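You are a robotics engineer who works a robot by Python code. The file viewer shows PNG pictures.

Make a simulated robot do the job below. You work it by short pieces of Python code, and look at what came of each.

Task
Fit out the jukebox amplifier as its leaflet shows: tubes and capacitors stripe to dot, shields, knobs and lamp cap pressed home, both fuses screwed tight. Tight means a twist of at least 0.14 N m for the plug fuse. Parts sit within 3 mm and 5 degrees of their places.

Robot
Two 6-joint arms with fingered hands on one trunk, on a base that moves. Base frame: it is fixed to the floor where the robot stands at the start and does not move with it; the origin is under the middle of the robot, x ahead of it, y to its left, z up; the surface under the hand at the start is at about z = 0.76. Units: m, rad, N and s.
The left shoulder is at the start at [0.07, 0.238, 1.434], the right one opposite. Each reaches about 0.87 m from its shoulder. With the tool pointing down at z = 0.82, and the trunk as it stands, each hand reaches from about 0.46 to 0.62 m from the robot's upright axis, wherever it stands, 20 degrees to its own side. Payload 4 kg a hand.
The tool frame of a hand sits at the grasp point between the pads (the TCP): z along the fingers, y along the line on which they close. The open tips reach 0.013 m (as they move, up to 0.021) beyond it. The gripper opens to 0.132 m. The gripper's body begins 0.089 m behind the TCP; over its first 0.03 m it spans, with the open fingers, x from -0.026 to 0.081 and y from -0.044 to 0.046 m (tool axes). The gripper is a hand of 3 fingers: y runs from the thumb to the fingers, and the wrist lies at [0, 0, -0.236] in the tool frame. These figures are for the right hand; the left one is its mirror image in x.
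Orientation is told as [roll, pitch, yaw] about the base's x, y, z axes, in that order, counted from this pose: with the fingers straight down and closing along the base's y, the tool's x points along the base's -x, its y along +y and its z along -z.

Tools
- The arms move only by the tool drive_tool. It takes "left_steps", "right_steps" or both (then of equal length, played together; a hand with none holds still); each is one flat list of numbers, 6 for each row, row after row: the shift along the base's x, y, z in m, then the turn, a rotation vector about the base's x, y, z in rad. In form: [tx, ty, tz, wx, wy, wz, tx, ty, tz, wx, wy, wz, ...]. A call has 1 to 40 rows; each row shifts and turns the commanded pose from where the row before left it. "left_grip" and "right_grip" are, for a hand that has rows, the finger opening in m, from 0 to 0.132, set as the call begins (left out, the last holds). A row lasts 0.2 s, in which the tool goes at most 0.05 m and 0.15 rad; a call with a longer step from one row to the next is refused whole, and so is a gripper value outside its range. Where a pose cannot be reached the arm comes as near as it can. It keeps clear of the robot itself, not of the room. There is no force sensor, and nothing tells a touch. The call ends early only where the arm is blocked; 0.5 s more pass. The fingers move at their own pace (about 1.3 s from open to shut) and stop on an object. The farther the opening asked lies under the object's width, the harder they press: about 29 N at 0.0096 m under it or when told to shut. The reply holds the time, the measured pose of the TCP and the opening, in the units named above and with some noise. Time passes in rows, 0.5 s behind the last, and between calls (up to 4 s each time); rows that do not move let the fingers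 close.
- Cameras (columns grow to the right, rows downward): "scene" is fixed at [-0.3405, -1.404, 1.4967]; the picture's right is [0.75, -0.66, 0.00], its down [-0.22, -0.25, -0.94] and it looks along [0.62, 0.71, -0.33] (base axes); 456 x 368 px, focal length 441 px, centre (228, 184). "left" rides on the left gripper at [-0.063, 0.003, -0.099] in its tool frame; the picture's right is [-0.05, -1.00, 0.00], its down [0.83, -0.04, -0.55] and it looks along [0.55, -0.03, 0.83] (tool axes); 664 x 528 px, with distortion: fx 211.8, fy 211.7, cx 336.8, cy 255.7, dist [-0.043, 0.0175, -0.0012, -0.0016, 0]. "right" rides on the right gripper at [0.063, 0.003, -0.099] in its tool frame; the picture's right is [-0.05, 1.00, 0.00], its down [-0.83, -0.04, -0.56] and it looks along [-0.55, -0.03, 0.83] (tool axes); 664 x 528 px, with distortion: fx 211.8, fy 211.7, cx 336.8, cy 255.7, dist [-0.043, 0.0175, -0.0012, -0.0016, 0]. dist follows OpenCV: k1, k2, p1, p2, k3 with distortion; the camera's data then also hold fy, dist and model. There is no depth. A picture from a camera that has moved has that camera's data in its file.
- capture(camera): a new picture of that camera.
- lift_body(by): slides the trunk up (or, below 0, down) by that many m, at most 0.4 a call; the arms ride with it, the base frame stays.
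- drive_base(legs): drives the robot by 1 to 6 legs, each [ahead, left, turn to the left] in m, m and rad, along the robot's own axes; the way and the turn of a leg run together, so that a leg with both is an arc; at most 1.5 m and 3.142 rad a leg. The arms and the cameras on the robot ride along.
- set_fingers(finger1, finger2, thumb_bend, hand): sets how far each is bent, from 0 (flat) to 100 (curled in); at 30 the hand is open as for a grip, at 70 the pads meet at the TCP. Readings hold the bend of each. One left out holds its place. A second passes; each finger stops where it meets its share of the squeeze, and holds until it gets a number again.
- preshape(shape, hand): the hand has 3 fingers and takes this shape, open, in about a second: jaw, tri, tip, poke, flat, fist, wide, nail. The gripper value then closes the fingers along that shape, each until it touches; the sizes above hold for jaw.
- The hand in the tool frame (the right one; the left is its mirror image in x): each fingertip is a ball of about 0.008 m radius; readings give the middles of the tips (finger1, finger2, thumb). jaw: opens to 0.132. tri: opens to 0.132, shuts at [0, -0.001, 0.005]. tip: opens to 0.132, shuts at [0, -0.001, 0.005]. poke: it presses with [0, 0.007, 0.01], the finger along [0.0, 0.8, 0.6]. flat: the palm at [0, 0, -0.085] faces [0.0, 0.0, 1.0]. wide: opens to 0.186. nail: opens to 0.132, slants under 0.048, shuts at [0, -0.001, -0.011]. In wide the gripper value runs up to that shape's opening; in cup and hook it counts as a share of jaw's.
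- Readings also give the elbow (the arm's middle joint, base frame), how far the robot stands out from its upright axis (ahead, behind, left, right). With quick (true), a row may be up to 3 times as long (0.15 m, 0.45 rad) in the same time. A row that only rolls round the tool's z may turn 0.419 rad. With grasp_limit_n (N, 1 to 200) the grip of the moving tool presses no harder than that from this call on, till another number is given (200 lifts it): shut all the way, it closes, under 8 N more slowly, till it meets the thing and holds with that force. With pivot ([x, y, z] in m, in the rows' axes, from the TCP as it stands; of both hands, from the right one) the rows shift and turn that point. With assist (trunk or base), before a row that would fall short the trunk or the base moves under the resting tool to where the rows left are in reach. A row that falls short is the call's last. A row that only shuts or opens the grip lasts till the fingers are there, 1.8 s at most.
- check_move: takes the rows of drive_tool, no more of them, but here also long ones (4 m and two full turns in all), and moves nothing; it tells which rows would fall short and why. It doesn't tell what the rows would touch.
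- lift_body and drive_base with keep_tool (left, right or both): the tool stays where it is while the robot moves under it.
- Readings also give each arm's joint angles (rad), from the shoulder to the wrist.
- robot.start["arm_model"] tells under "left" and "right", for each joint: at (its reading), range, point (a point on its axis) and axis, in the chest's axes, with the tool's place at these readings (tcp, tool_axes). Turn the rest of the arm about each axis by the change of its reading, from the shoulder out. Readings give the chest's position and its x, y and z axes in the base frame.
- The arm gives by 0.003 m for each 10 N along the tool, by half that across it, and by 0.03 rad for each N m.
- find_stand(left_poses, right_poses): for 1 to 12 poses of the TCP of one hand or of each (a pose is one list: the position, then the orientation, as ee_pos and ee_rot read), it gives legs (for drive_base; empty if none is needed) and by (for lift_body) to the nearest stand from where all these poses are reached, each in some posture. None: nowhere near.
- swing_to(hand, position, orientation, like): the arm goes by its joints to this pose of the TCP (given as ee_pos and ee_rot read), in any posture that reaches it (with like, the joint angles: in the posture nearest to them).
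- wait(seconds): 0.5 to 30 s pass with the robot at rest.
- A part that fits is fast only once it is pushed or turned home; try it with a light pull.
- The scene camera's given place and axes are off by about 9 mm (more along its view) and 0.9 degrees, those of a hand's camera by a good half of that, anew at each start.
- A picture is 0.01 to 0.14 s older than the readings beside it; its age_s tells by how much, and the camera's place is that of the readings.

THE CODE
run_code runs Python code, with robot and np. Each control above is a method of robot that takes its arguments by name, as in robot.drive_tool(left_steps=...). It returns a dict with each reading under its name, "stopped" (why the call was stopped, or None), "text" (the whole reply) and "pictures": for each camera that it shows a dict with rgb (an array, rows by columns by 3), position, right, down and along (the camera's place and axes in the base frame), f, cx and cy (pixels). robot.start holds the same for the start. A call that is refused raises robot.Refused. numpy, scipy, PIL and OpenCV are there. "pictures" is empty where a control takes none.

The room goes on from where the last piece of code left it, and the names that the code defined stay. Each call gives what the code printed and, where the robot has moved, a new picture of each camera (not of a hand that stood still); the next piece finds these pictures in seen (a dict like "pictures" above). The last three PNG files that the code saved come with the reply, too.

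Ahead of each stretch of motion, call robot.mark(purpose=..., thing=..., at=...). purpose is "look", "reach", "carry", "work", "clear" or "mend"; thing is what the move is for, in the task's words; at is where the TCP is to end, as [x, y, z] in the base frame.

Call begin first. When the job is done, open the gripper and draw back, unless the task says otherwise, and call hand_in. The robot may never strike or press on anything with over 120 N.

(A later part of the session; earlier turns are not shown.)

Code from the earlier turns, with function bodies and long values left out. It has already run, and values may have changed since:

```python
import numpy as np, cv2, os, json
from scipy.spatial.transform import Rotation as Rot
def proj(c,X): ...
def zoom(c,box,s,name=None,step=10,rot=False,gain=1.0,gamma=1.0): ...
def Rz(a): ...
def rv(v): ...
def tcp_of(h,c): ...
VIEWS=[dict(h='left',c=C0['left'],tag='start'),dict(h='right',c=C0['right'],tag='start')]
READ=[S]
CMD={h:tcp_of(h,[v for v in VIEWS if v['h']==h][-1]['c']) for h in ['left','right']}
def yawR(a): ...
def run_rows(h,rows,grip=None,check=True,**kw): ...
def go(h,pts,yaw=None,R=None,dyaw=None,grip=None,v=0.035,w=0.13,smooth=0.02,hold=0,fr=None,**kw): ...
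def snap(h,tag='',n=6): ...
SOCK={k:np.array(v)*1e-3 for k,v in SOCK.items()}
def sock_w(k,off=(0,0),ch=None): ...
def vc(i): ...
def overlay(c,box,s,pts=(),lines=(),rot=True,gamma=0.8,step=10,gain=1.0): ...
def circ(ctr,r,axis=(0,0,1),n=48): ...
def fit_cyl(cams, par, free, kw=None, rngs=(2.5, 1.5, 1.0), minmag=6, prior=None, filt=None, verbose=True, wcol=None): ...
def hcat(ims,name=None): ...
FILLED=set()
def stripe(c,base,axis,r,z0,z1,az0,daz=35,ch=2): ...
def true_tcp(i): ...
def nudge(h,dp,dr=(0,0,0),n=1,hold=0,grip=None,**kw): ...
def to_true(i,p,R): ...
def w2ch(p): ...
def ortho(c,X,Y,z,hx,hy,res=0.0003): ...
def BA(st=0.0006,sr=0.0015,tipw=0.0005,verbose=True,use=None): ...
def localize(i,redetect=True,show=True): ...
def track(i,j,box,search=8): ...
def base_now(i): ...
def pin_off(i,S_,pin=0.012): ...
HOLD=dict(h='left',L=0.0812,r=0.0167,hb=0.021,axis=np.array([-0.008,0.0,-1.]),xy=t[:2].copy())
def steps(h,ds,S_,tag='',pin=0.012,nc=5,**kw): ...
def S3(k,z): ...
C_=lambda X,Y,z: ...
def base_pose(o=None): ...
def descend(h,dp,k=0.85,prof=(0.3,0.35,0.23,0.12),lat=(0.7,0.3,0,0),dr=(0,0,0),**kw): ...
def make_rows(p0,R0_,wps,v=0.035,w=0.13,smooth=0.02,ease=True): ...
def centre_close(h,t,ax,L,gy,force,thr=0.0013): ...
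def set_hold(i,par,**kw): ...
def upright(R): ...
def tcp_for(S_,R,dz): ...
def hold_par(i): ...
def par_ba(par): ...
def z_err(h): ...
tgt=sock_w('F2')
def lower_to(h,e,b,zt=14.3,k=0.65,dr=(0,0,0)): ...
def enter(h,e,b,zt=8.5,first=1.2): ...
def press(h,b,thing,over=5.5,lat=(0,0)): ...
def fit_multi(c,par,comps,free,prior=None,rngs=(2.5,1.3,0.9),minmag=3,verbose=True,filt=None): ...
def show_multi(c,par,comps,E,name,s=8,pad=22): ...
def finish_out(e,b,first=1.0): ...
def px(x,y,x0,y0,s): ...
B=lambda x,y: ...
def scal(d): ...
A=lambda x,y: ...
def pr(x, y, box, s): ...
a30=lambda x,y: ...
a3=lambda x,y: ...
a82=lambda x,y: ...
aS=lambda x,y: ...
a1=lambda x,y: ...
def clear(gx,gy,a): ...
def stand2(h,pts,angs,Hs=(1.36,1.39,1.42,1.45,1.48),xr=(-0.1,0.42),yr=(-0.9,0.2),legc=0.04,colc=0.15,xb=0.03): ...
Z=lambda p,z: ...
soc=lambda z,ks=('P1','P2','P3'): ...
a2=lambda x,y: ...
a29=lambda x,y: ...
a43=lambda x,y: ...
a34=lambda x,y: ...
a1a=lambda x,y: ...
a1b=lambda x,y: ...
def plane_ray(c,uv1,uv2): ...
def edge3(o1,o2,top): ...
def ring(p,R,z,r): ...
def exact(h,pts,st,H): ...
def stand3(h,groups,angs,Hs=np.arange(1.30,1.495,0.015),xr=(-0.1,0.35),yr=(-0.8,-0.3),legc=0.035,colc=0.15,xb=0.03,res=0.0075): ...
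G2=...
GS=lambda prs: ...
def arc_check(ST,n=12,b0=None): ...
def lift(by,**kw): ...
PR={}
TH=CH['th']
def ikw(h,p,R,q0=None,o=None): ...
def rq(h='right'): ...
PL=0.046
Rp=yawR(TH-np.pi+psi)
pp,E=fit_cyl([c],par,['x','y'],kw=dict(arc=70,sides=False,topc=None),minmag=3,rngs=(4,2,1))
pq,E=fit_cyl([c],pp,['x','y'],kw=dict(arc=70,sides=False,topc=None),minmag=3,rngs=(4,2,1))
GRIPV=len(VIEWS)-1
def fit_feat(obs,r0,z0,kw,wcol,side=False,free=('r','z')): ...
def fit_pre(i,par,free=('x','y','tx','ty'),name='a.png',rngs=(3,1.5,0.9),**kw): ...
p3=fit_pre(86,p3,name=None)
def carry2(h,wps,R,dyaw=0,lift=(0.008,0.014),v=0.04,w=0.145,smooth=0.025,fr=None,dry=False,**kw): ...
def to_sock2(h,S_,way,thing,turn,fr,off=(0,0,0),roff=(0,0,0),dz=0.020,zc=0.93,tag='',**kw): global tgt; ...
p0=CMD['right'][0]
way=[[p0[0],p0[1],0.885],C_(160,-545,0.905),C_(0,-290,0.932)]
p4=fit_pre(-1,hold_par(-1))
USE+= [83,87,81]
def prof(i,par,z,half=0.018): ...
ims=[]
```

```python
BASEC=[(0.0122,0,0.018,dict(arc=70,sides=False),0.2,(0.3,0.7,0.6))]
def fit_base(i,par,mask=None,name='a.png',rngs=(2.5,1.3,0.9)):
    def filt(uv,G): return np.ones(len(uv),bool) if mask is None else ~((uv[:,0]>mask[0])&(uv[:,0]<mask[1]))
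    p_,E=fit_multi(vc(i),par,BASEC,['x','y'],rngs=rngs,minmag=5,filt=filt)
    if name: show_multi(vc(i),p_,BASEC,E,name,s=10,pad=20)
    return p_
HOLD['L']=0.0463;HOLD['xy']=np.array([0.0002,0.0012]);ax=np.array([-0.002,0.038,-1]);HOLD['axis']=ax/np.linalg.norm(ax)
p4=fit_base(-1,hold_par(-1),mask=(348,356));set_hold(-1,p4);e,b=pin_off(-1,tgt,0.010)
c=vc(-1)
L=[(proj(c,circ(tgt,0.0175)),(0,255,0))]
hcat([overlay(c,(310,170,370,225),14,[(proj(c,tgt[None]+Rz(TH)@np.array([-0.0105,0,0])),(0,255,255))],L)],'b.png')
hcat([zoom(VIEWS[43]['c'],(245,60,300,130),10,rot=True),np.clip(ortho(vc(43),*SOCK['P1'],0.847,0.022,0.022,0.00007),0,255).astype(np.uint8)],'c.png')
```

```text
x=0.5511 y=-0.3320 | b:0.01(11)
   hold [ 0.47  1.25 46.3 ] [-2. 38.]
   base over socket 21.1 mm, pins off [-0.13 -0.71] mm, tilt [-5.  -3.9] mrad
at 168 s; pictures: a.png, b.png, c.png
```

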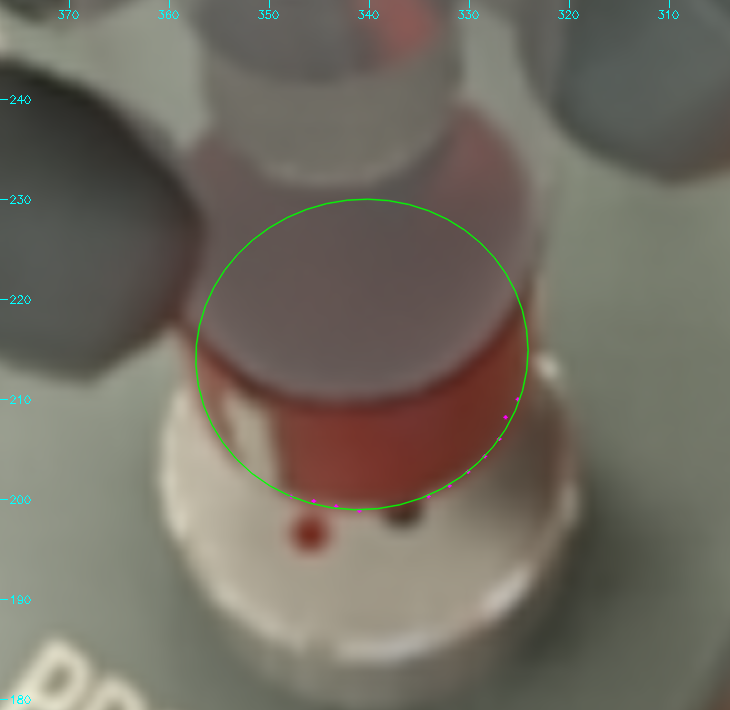

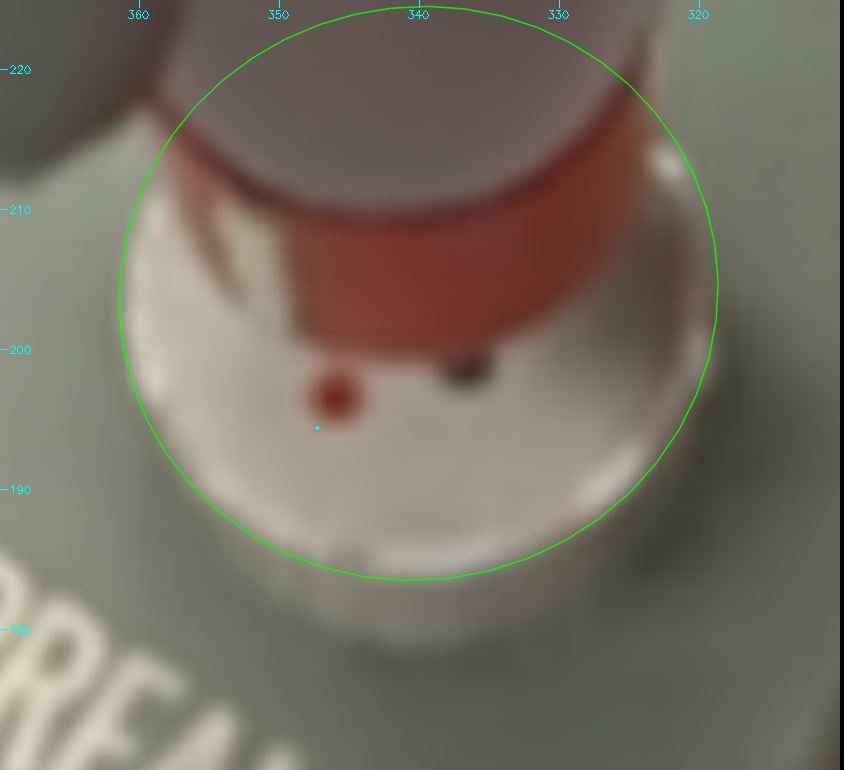

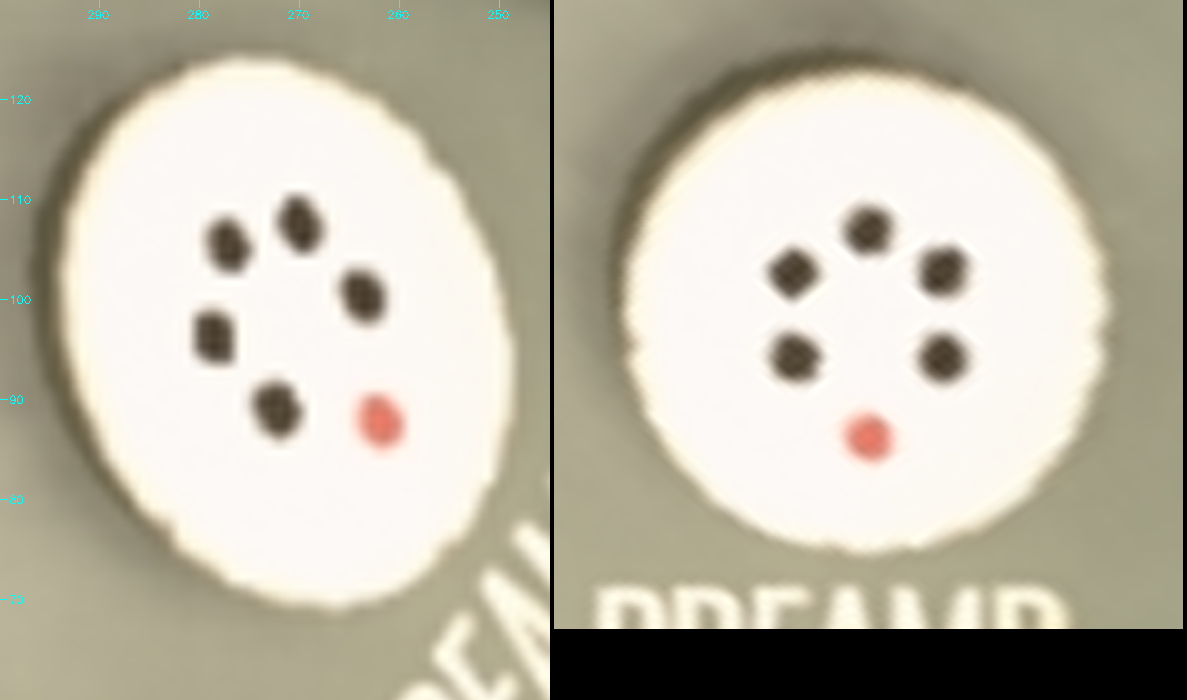

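```python
HOLD['xy']=np.array([0.0004,0.0011]);e,b=pin_off(-1,tgt,0.010)
e,b=lower_to('right',e,b,zt=13.8)
zoom(VIEWS[-1]['c'],(305,160,375,245),12,'b.png',rot=True,gamma=0.8)
```

```text
base over socket 21.1 mm, pins off [-0.01 -0.82] mm, tilt [-5.  -3.9] mrad
t=168.4 stopped=None w=0.0201 cmd [ 0.5532 -0.3329  0.9043] [ 0.0421 -0.0056  0.4358]
   view 88 cam-cmd mm [0.3 0.1 2.6] mrad [-0.7 -3.2 -4.1] | read-cmd mm [-0.9  0.1  2.1]
   loc n=9 rms 0.06 dv [-0.5 -0.7  0.1 -0.2  0.5  0.4]
   moved [ 0.5   1.28 -7.3 ] [ 0.4  0.7 -0. ] true-cmd [-0.23 -0.55  2.68] [-1.  -2.8 -3.7]
   base over socket 13.8 mm, pins off [0.45 0.49] mm, tilt [-4.3 -4.3] mrad
at 168 s; pictures: scene, right, b.png
```

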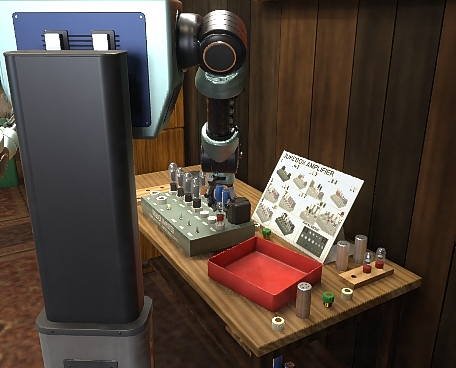

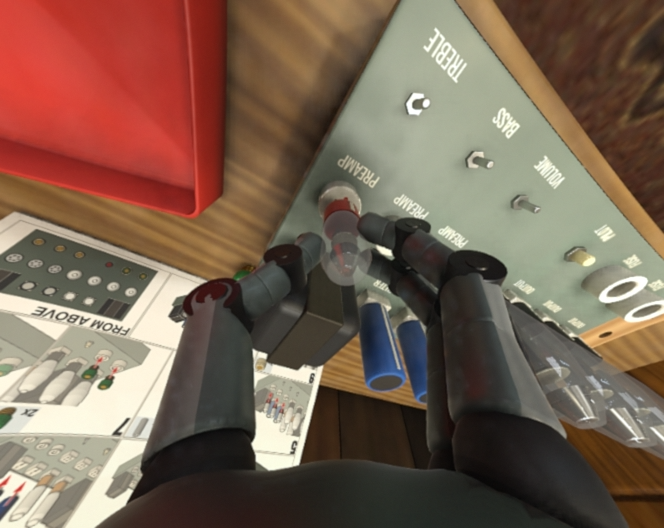

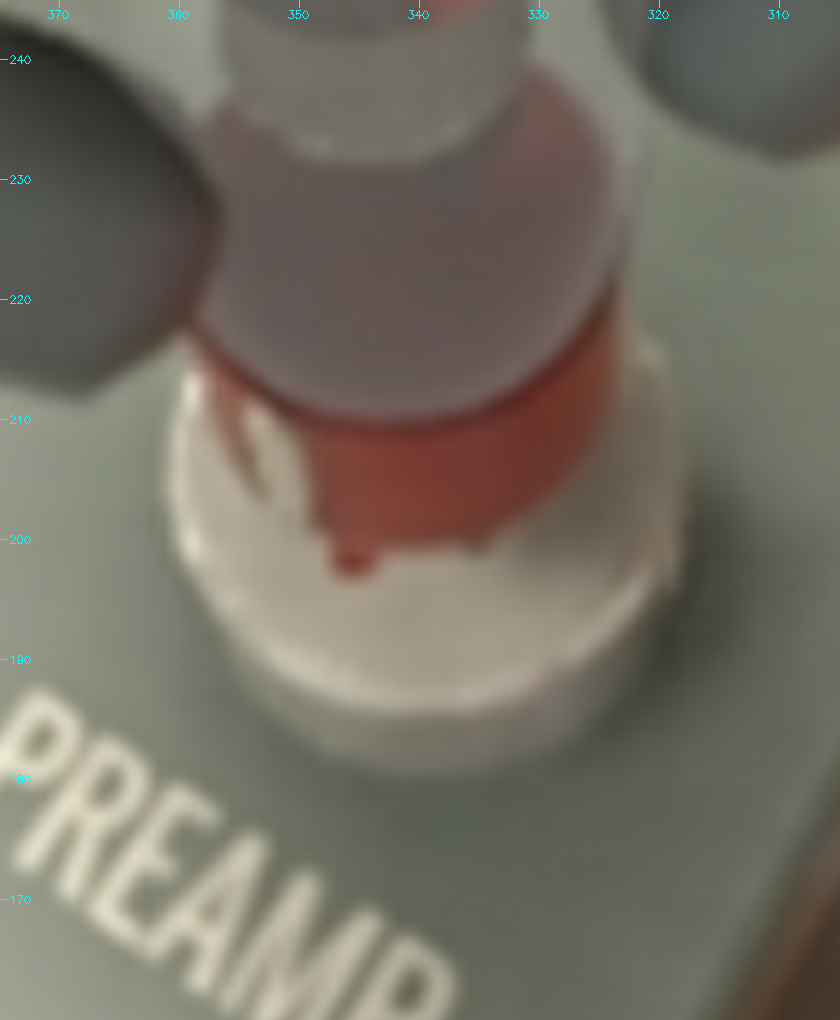

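```python
z0_=z_err('right');iv=len(VIEWS)-1
e,b=enter('right',e,b,zt=6.5,first=1.4)
print('load',(z_err('right')-z0_)*1e3,track(iv,-1,(326,203,356,220)),track(iv,-1,(328,236,360,262)))
hcat([zoom(VIEWS[i]['c'],(305,170,380,290),7,rot=True,gamma=0.8) for i in (iv,-1)],'b.png')
```

```text
t=169.3 stopped=None w=0.0201 cmd [ 0.5527 -0.3334  0.897 ] [ 0.0421 -0.0056  0.4358]
   view 89 cam-cmd mm [-1.2 -0.9  3.1] mrad [-1.6 -3.1 -3.2] | read-cmd mm [-0.6 -0.6  1.8]
   loc n=7 rms 0.04 dv [ 0.9  0.1 -0.5 -0.4  0.2 -0.6]
   moved [-0.5  -0.69 -7.42] [-1.  -0.1 -0.2] true-cmd [-0.3  -0.77  2.58] [-2.  -2.9 -3.8]
   base over socket 6.4 mm, pins off [-0.04 -0.26] mm, tilt [-4.4 -3.2] mrad
load -0.10638045751398817 [0.   0.17 0.96] [0.   0.   0.91]
at 169 s; pictures: scene, right, b.png
```

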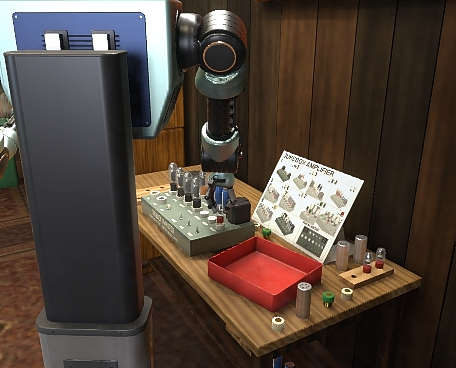

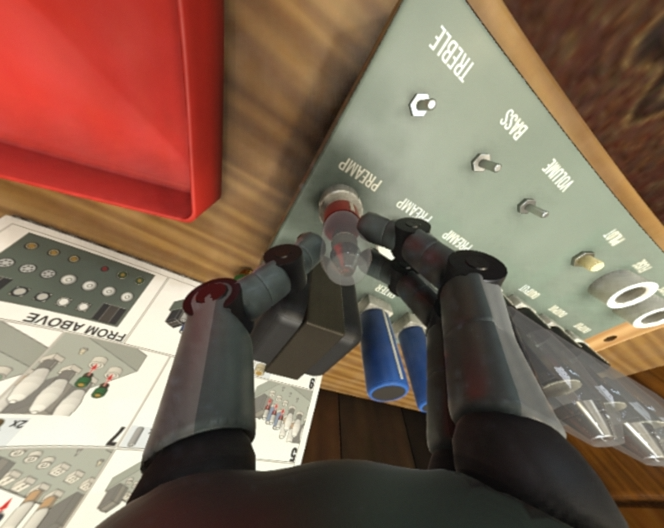

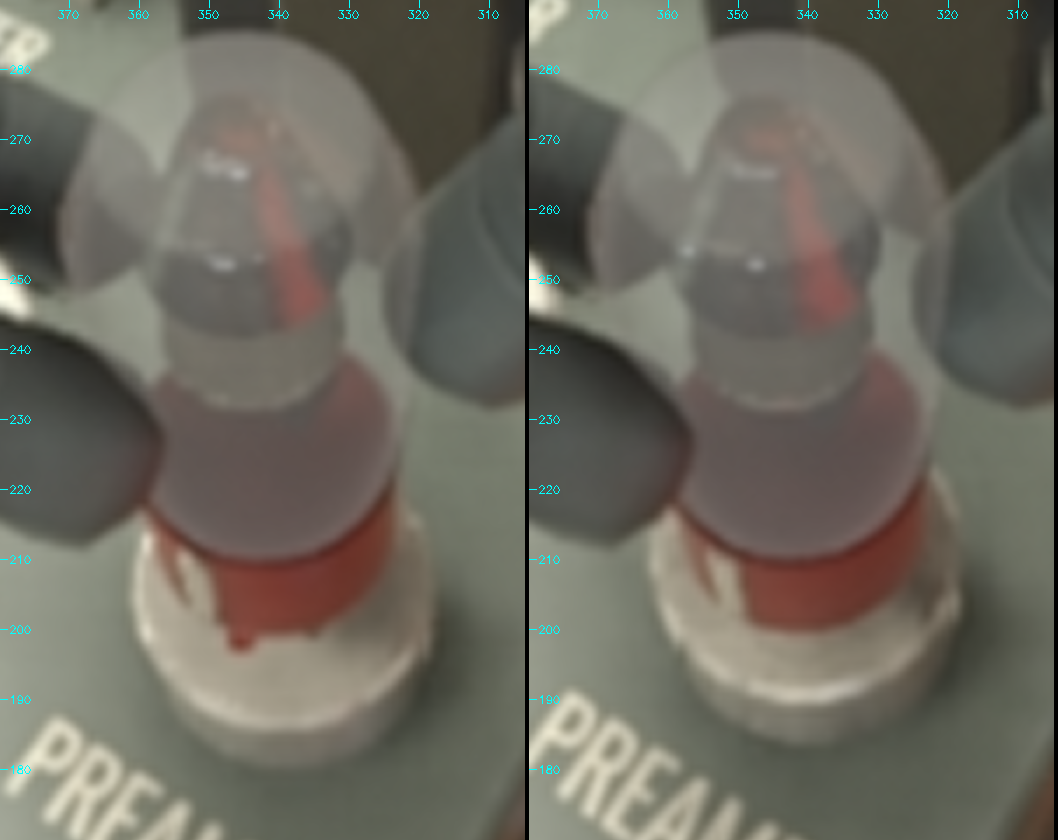

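```python
e,b=press('right',b,'preamp tube',over=5.0)
print('load',(z_err('right')-z0_)*1e3,track(iv,-1,(326,203,356,220)),track(iv,-1,(328,236,360,262)),READ[-1]['right_fingertips'])
p5=fit_base(-1,hold_par(-1),mask=(348,356));print((par_ba(p5)[0]-tgt)*1e3)
hcat([zoom(VIEWS[i]['c'],(305,170,380,290),7,rot=True,gamma=0.8) for i in (iv,-1)],'b.png')
```

```text
t=170.2 stopped=None w=0.0202 cmd [ 0.5527 -0.3334  0.8856] [ 0.0421 -0.0056  0.4358]
   view 90 cam-cmd mm [-0.5  0.3  6.8] mrad [ 0.6 -6.7 -5.5] | read-cmd mm [-1.6 -1.4  6.2]
   loc n=5 rms 0.06 dv [-0.1 -0.5 -0.2 -0.1  0.4  1.7]
   moved [-0.27  0.58 -7.32] [ 2.5 -3.4 -0. ] true-cmd [-0.57 -0.19  6.64] [ 0.5 -6.3 -3.9]
   base over socket -0.9 mm, pins off [-0.11  0.47] mm, tilt [-7.8 -5.7] mrad
load 3.9605660570204426 [-0.33  0.33  0.97] [0.17 0.17 0.86] [[0.0122, 0.018, 0.0037], [-0.0127, 0.0176, 0.005], [0.0001, -0.0157, 0.004]]
x=0.5514 y=-0.3311 | b:-0.00(14)
[ 0.12453299  0.07442648 -0.9304745 ]
at 170 s; pictures: scene, right, a.png, b.png
```

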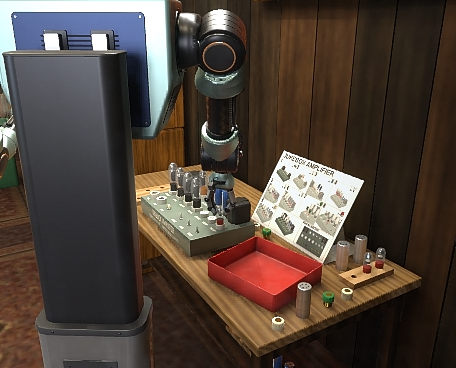

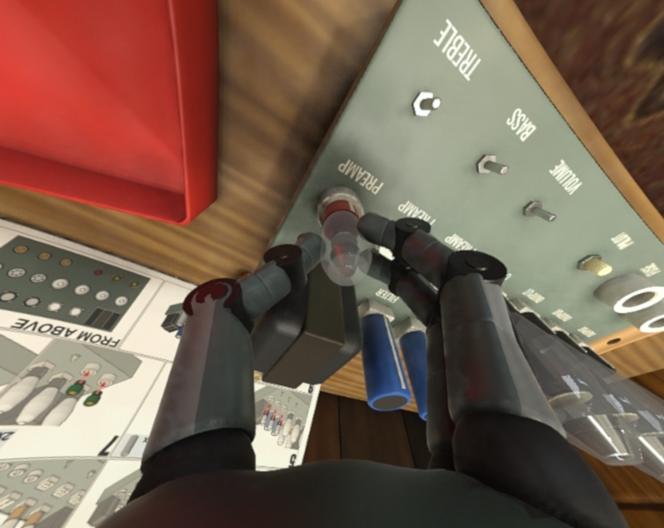

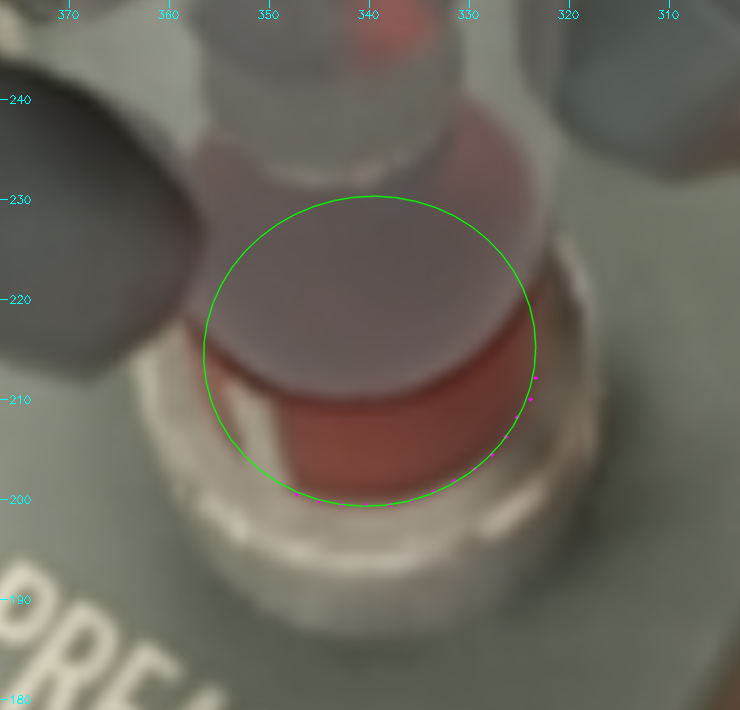

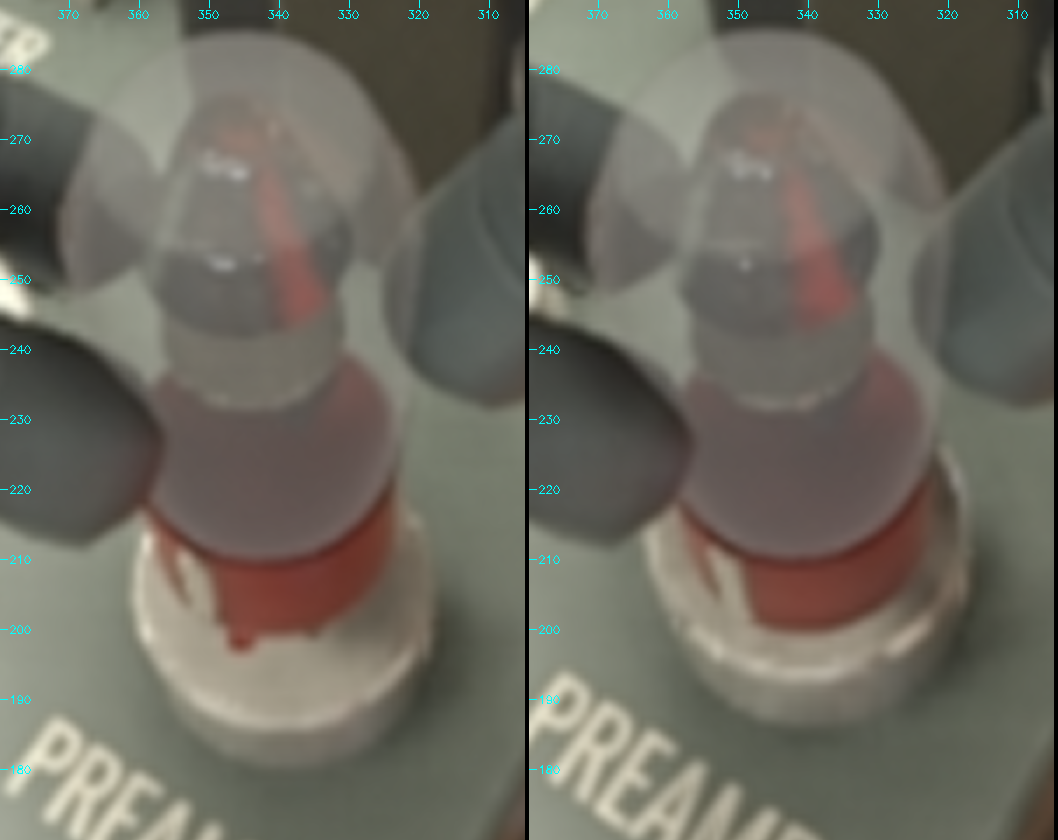

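```python
p=CMD['right'][0]
robot.mark(purpose='work',thing='preamp tube',at=[float(p[0]),float(p[1]),float(p[2]+0.0055)])
e,b=steps('right',[[0,0,3],[0,0,2.6]],tgt)
print('load',(z_err('right')-z0_)*1e3,track(iv,-1,(326,203,356,220)),track(iv,-1,(328,236,360,262)))
```

```text
t=170.9 stopped=None w=0.0201 cmd [ 0.5527 -0.3334  0.8912] [ 0.0421 -0.0056  0.4358]
   view 91 cam-cmd mm [-0.9  0.1  2.1] mrad [-2.6 -4.3 -4.4] | read-cmd mm [-2.  -1.3  1. ]
   loc n=5 rms 0.05 dv [ 0.1 -0.2 -0.6 -0.6  0.1  0.1]
   moved [-0.2   0.04  0.47] [-3.6  2.1 -0.5] true-cmd [-0.77 -0.15  1.52] [-3.2 -4.2 -4.3]
   base over socket -0.5 mm, pins off [-0.43  0.29] mm, tilt [-5.7 -2.1] mrad
load -1.1681321256953314 [-0.5   0.33  0.96] [-0.33  0.    0.87]
at 171 s; pictures: scene
```

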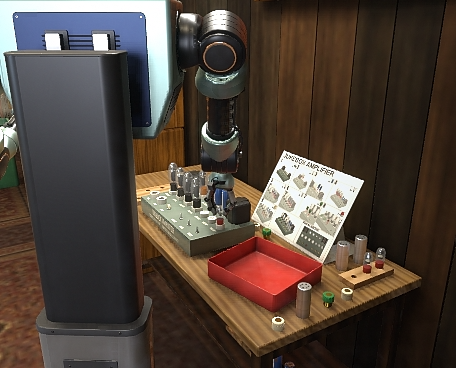

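```python
FILLED.add('P3')
def next_pre(k,psi,dH,unload=0.0,zup=0.945):
    global Rp,pp
    p=CMD['right'][0]
    robot.mark(purpose='clear',thing='preamp tube',at=[float(p[0]),float(p[1]),zup])
    nudge('right',[0,0,unload],grip=0.042,hold=1)
    Rp=yawR(TH-np.pi+np.radians(psi))
    g=np.array([PR[k]['x'],PR[k]['y'],0.7807+PL])-Rp@[0,0.003,0]
    robot.mark(purpose='reach',thing='preamp tube',at=[float(x) for x in g])
    g=g-np.array([-2.0,0,1.4])*1e-3
    go('right',[[p[0],p[1],zup],C_(20,-300,zup+0.012),C_(200,-540,0.965),g+[0,0,0.052-dH]],R=Rp,dyaw=-1,fr=[0,0.15,0.8,1],v=0.04,w=0.145,smooth=0.02)
    lift(dH)
    snap('right','hover '+k,8);c=vc(-1)
    pp,E=fit_cyl([c],dict(PR[k],h=0.018,r=0.0122),['x','y'],kw=dict(arc=70,sides=False,topc=None),minmag=3,rngs=(5,2,1))
    pp=fit_pre(-1,pp,free=('x','y'))
    print(stripe(c,*par_ba(pp),0.0122,0.003,0.015,-10,daz=35))
    dp,dr=to_true(-1,np.array([pp['x'],pp['y'],0.7807+PL])-Rp@[0,0.003,0],Rp);print(dp*1e3,dr*1e3,PR[k]['x'],PR[k]['y'])
    return dp
b_=base_pose();cp=READ[-1]['chest position'];print(cp)
for H in (1.35,1.37,1.39): print(H,exact('right',G2[1],(cp[0],cp[1],b_[2]),H)[0].round(2))
dp=next_pre('p2',40,-0.09)
```

```text
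[0.0176, -0.6002, 1.4626]
1.35 [0.22 0.16 0.23 0.2 ]
1.37 [0.18 0.19 0.23 0.22]
1.39 [0.12 0.22 0.22 0.23]
t=172.2 stopped=None w=0.0422 cmd [ 0.5527 -0.3334  0.8912] [ 0.0421 -0.0056  0.4358]
t=178.1 stopped=None w=0.0419 cmd [ 0.7644 -0.783   0.9673] [ 0.      0.     -2.6159]
179.8 None chest [0.0181, -0.6024, 1.3725] moved -0.0889 [-0.818, 0.122]
   view 92 cam-cmd mm [-0.5 -0.   3.3] mrad [ 4.3  2.6 -0.5] | read-cmd mm [0.1 1.6 3.1]
x=0.7622(0.1) y=-0.7846(0.1) n [16] mad 0.09
x=0.7622 y=-0.7847 | t:-0.09(15) t:0.10(16) b:0.00(17)
code28:40: RuntimeWarning: invalid value encountered in scalar divide
  return float((A[k]*w).sum()/w.sum()),float(d[i])
(nan, 6.105541229248047)
[ -3.18964068   0.89495907 -53.92174633] [-4.27964829 -2.56514719  0.50881491] 0.7639197046038442 -0.7855723840293127
at 180 s; pictures: scene, right, left, a.png
```

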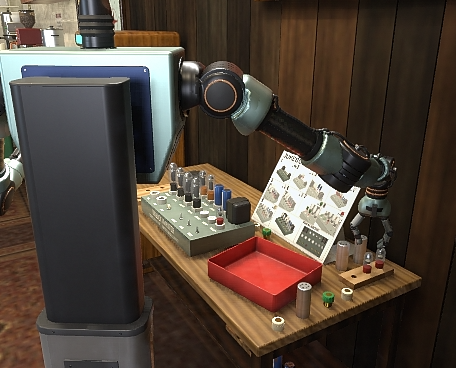

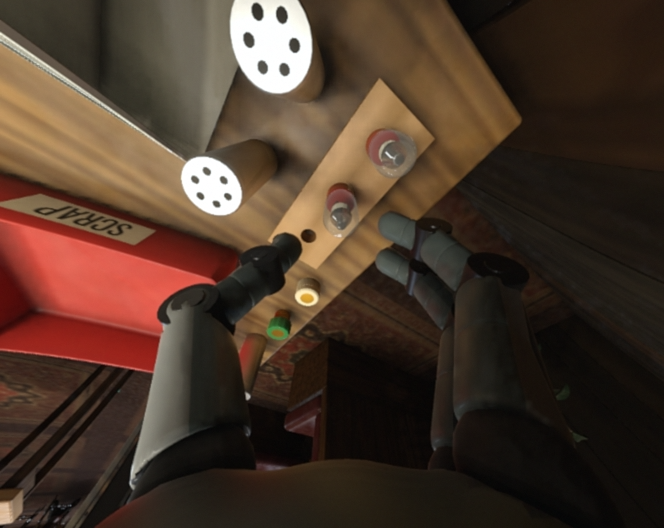

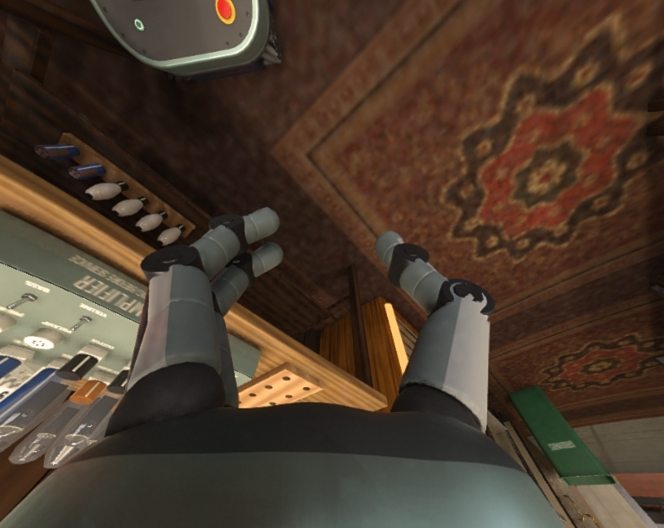

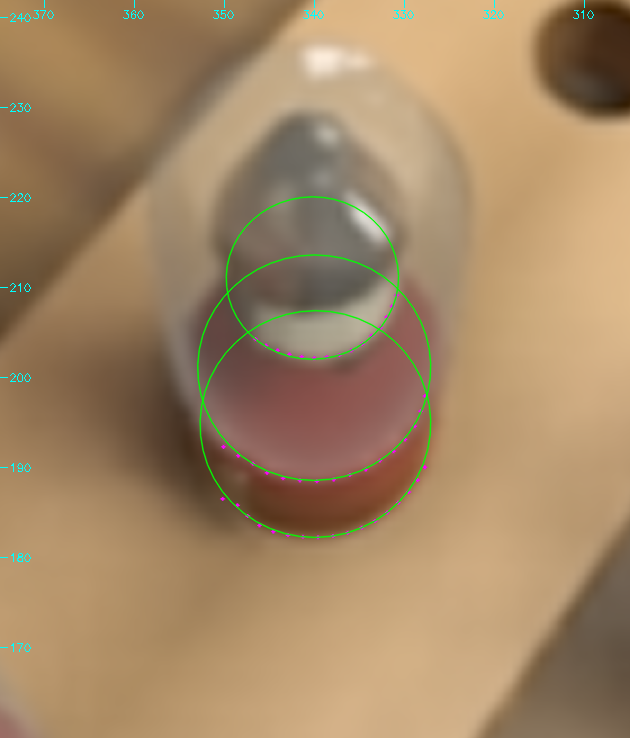

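```python
def zbar(idx):  # mean height error of the hand over several views
    return np.mean([(tcp_of(VIEWS[i]['h'],VIEWS[i]['c'])[0]-VIEWS[i]['cmd'][0])[2] for i in idx]+[(np.array(VIEWS[i]['read'][VIEWS[i]['h']+'_ee_pos'])-VIEWS[i]['cmd'][0])[2] for i in idx])
def fixz(idx):
    zb=zbar(idx)
    for i in idx:
        d=np.zeros(6);d[2]=zb-(tcp_of(VIEWS[i]['h'],VIEWS[i]['c'])[0]-VIEWS[i]['cmd'][0])[2];VIEWS[i]['dv']=d
def grab_pre(k,dp,kk=0.7):
    global GRIPV,pq,p3
    descend('right',dp,k=kk)
    snap('right','pre '+k,8);fixz([-1]);c=vc(-1)
    pq,E=fit_cyl([c],dict(pp),['x','y'],kw=dict(arc=70,sides=False,topc=None),minmag=3,rngs=(4,2,1),verbose=False)
    pq=fit_pre(-1,pq,free=('x','y'),name=None)
    p,R=true_tcp(-1);t=R.T@(par_ba(pq)[0]-p);print((t*1e3).round(1),stripe(c,*par_ba(pq),0.0122,0.003,0.015,-10,daz=25))
    assert np.linalg.norm(t[:2]-[0,0.003])<0.005
    o=centre_close('right',t,R.T@[0,0,1.],0.042,0.003,16)
    snap('right','grip '+k,8);GRIPV=len(VIEWS)-1;fixz([-2,-1]);print(o['right_fingertips'])
    pg,E=fit_cyl([vc(-1)],pq,['x','y'],kw=dict(arc=70,sides=False,topc=None),minmag=3,rngs=(4,2,1),verbose=False)
    p3=fit_pre(-1,pg,name='a.png');set_hold(-1,p3)
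    ims=[]
    for i,par in ((-2,pq),(-1,p3)):
        c=vc(i);b,a=par_ba(par);a=a/np.linalg.norm(a)
        ims.append(overlay(c,(305,185,385,295),7.5,[],[(proj(c,circ(b+a*z,r_,a)),(0,255,0)) for z,r_ in ((0,0.0122),(0.054,0.0131))],gamma=0.7))
    hcat(ims,'b.png')
grab_pre('p2',dp)
```

```text
t=181.1 stopped=None w=0.0419 cmd [ 0.7622 -0.7824  0.8234] [ 0.      0.     -2.6159]
   view 93 cam-cmd mm [-0.   2.6  1.6] mrad [ 5.4  3.  -0.5] | read-cmd mm [0.2 1.5 2.4]
x=0.7633 y=-0.7832 | t:0.24(16) t:-0.10(17) b:-0.12(17)
[-0.7  3.8 44.7] (-9.712963197130227, 6.383939743041992)
   off at grip height [-0.7  0.5]
t=182.9 stopped=None w=0.0188 cmd [ 0.7622 -0.7824  0.8234] [ 0.      0.     -2.6159]
   view 94 cam-cmd mm [0.1 2.4 1.5] mrad [ 4.8  2.8 -0.7] | read-cmd mm [0.4 1.3 2.3]
[[0.0116, 0.0141, 0.0057], [-0.013, 0.018, 0.0053], [0.0005, -0.017, 0.0036]]
x=0.7622 y=-0.7819 tx=-0.0219 ty=-0.0081 | t:0.03(14) t:-0.13(15) b:0.06(16)
   hold [-1.06  1.88 44.65] [-23.   -9.4]
at 183 s; pictures: scene, right, a.png, b.png
```

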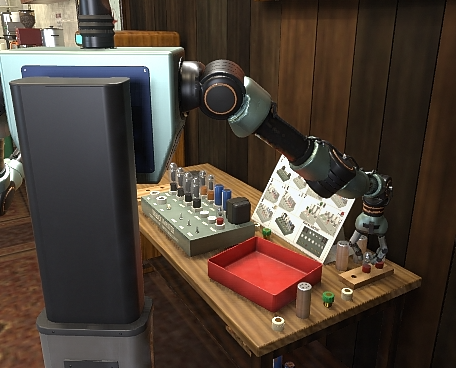

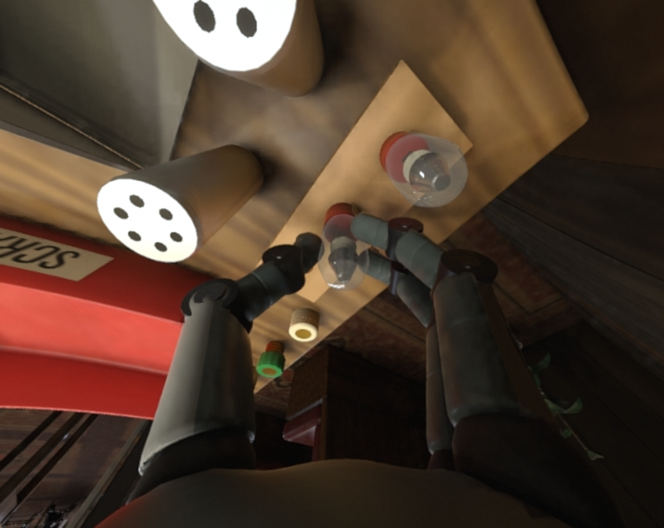

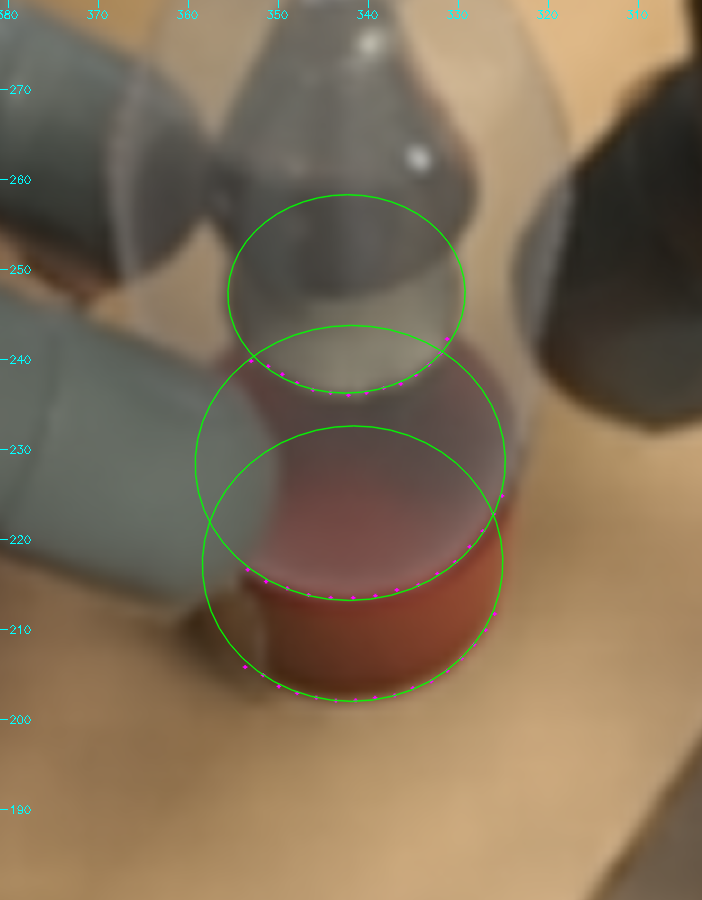

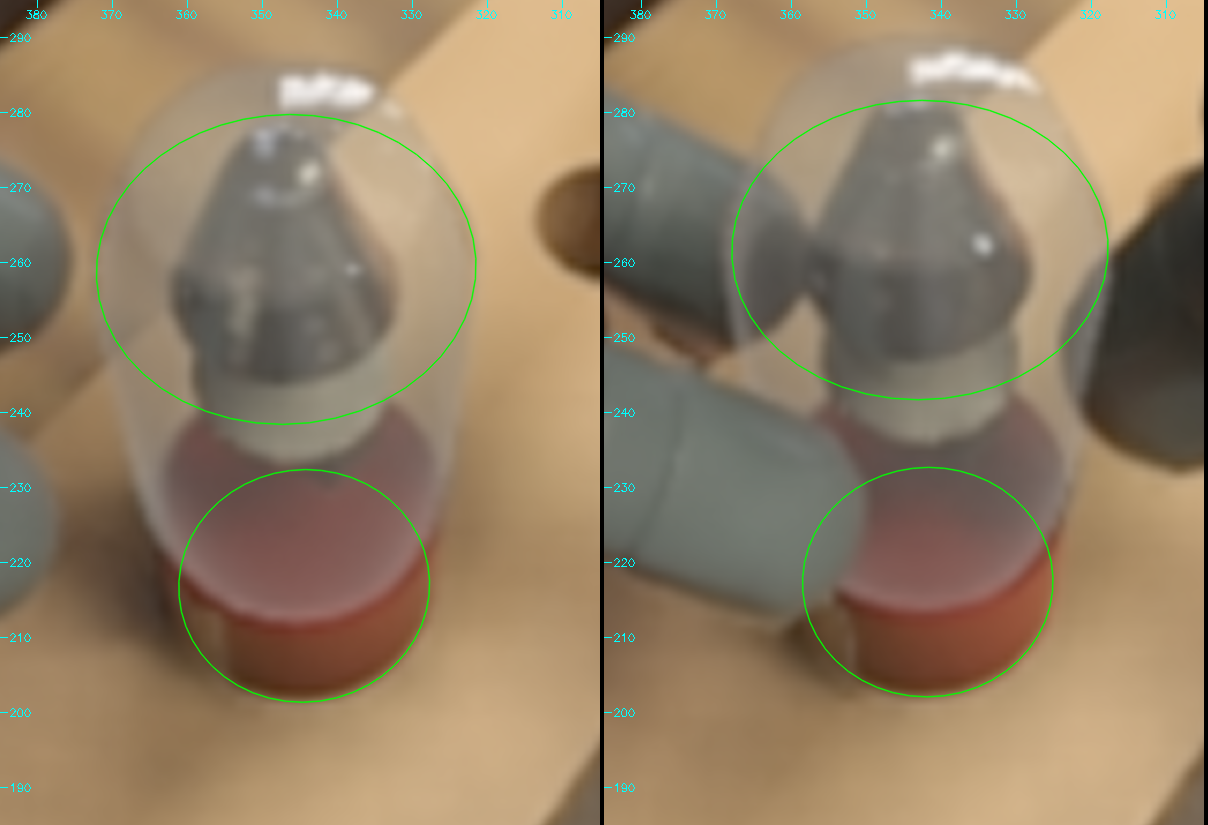

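```python
p0=CMD['right'][0]
way=[[p0[0],p0[1],0.893],C_(185,-545,0.912),C_(-10,-275,0.965),C_(-6,-190,0.975)]
hv_=sock_w('P2')
rows=to_sock2('right',hv_,way,'preamp tube',np.pi,[0,0.15,0.8,0.95,1,1],roff=(-1,-3,-3),off=(0,-0.5,3),zc=0.965,dry=True)
way=[[p0[0],p0[1],0.893],C_(185,-545,0.912),C_(-55,-270,0.935),C_(-55,-185,0.935)]
rows=to_sock2('right',hv_,way,'preamp tube',np.pi,[0,0.15,0.8,0.95,1,1],roff=(-1,-3,-3),off=(0,-0.5,3),zc=0.932,dry=True)
P_=p0+np.cumsum(rows[:,:3],0);print((w2ch(P_)*1e3).round(0)[-12:].T)
```

```text
29 right hand would fall short: row 18, 19, 20, 21 (row 18: joint 5 at its end (1 is at the shoulder); short by 0.008 m and 0.035 rad; another posture of the arm reaches the last pose; with assist the robot looks for a place from which the rows are in reach)
right fingertips at the last pose, as now bent (base frame): [[0.543, -0.271, 0.906], [0.562, -0.255, 0.907], [0.569, -0.291, 0.909]]
28 right hand would fall short: row 22, 23, 24 (row 22: the arm would meet the robot's body; short by 0.006 m and 0.035 rad; another posture of the arm reaches the last pose; with assist the robot looks for a place from which the rows are in reach)
right fingertips at the last pose, as now bent (base frame): [[0.542, -0.27, 0.905], [0.561, -0.254, 0.906], [0.568, -0.291, 0.908]]
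[[  14.   -3.  -20.  -37.  -53.  -55.  -55.  -55.  -33.   -6.   -5.   -4.]
 [-349. -329. -310. -290. -271. -245. -219. -193. -169. -151. -150. -150.]
 [ 928.  930.  932.  933.  935.  935.  935.  935.  934.  925.  912.  909.]]
at 183 s; pictures: scene
```

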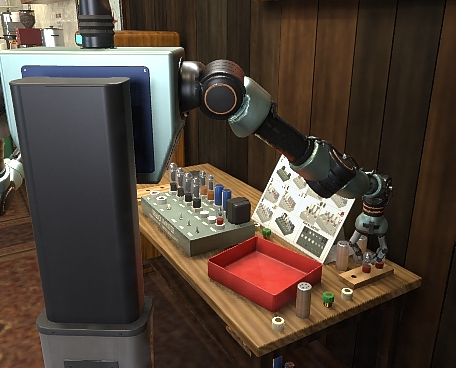

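```python
def mmap(h,z,H,Xs,Ys):
    cp=READ[-1]['chest position'];st=(cp[0],cp[1],base_pose()[2])
    print('z',z,'H',H,'Y',Ys)
    for X in Xs: print('  X%5d'%X,exact(h,[C_(X,Y,z) for Y in Ys],st,H)[0].round(2))
for z,H in ((0.935,1.3725),(0.98,1.3725),(0.98,1.42)):
    mmap('right',z,H,[40,20,0,-20,-40,-55],[-350,-300,-250,-205,-148,-90])
```

```text
z 0.935 H 1.3725 Y [-350, -300, -250, -205, -148, -90]
  X   40 [ 0.06  0.07  0.12  0.19  0.23 -0.77]
  X   20 [ 0.03  0.05  0.1   0.17  0.26 -0.56]
  X    0 [0.01 0.03 0.08 0.15 0.23 0.07]
  X  -20 [-0.01  0.01  0.07  0.13  0.16  0.12]
  X  -40 [-0.02  0.    0.06  0.08  0.09  0.13]
  X  -55 [-0.03 -0.    0.04  0.02  0.03  0.08]
z 0.98 H 1.3725 Y [-350, -300, -250, -205, -148, -90]
  X   40 [-0.07 -0.06 -0.    0.07  0.21  0.02]
  X   20 [-0.09 -0.08 -0.02  0.05  0.17  0.1 ]
  X    0 [-0.12 -0.1  -0.04  0.03  0.15  0.15]
  X  -20 [-0.15 -0.12 -0.06  0.01  0.13  0.18]
  X  -40 [-0.17 -0.13 -0.07 -0.    0.08  0.12]
  X  -55 [-0.18 -0.14 -0.08 -0.01  0.02  0.07]
z 0.98 H 1.42 Y [-350, -300, -250, -205, -148, -90]
  X   40 [ 0.06  0.08  0.13  0.2   0.23 -0.86]
  X   20 [ 0.04  0.06  0.11  0.18  0.26 -0.69]
  X    0 [0.02 0.04 0.09 0.16 0.23 0.06]
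  X  -20 [-0.    0.02  0.07  0.14  0.16  0.12]
  X  -40 [-0.02  0.01  0.06  0.08  0.09  0.14]
  X  -55 [-0.02  0.01  0.04  0.02  0.03  0.09]
at 183 s; pictures: none, as the robot has not moved
```

```python
way=[[p0[0],p0[1],0.893],C_(185,-545,0.905),C_(-5,-295,0.915),C_(-40,-245,0.936),C_(-40,-180,0.936)]
args=('right',sock_w('P2'),way,'preamp tube',np.pi,[0,0.15,0.78,0.9,1,1,1]);kw=dict(roff=(-1,-3,-3),off=(0,-0.5,3),zc=0.932,tag='P2')
rows=to_sock2(*args,dry=True,**kw)
P_=p0+np.cumsum(rows[:,:3],0);print((w2ch(P_)*1e3).round(0)[-14:].T)
to_sock2(*args,**kw)
print(VIEWS[-1]['obs'].keys(),VIEWS[-1]['pts'].keys())
print(track(GRIPV,-1,(326,203,350,222)),track(GRIPV,-1,(328,240,356,266)))
p4=fit_base(-1,hold_par(-1),mask=(349,365));set_hold(-1,p4);e,b=pin_off(-1,tgt)
print(stripe(vc(-1),*par_ba(p4),0.0122,0.002,0.010,170,daz=30))
def look_pre(idx,name='b.png'):
    ims=[]
    for i in idx:
        c=vc(i);b,a=base_now(i)
        ims.append(overlay(c,(305,175,385,295),7.5,[],[(proj(c,circ(b+a*z,r_,a)),(0,255,0)) for z,r_ in ((0,0.0122),(0.054,0.0131))],gamma=0.7))
    hcat(ims,name)
look_pre([GRIPV,-1])
```

```text
29 every row is in reach
right fingertips at the last pose, as now bent (base frame): [[0.542, -0.27, 0.905], [0.561, -0.255, 0.906], [0.568, -0.291, 0.908]]
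[[  61.   47.   34.   20.    6.   -7.  -21.  -34.  -40.  -40.  -30.   -6.   -5.   -4.]
 [-382. -364. -346. -328. -310. -292. -273. -254. -229. -200. -172. -151. -150. -150.]
 [ 912.  912.  913.  914.  914.  917.  924.  932.  936.  936.  935.  925.  912.  909.]]
t=189.9 stopped=None w=0.0186 cmd [ 0.56   -0.2767  0.9087] [-0.0071 -0.0209  0.528 ]
   view 95 cam-cmd mm [ 1.6 -0.3  4.4] mrad [ 2.8 -7.1 -5. ] | read-cmd mm [-0.8  0.5  3.7]
   loc n=8 rms 0.07 dv [-1.3  0.2 -0.2 -0.1  2.2  0.3]
[[0.0116, 0.0141, 0.0057], [-0.013, 0.018, 0.0053], [0.0005, -0.017, 0.0036]]
dict_keys([]) dict_keys(['lO1', 'lO2', 'lU1', 'lU2', 'lPI', 'lV', 'lB', 'U2'])
[-0.33  1.    0.83] [0.  0.  0.4]
x=0.5621 y=-0.2741 | b:0.00(9)
   hold [-1.72  1.74 44.67] [-23.   -9.4]
   base over socket 21.2 mm, pins off [1.05 0.83] mm, tilt [-1.9 -3.7] mrad
(168.73989220753396, 42.65221405029297)
at 190 s; pictures: scene, right, a.png, b.png
```

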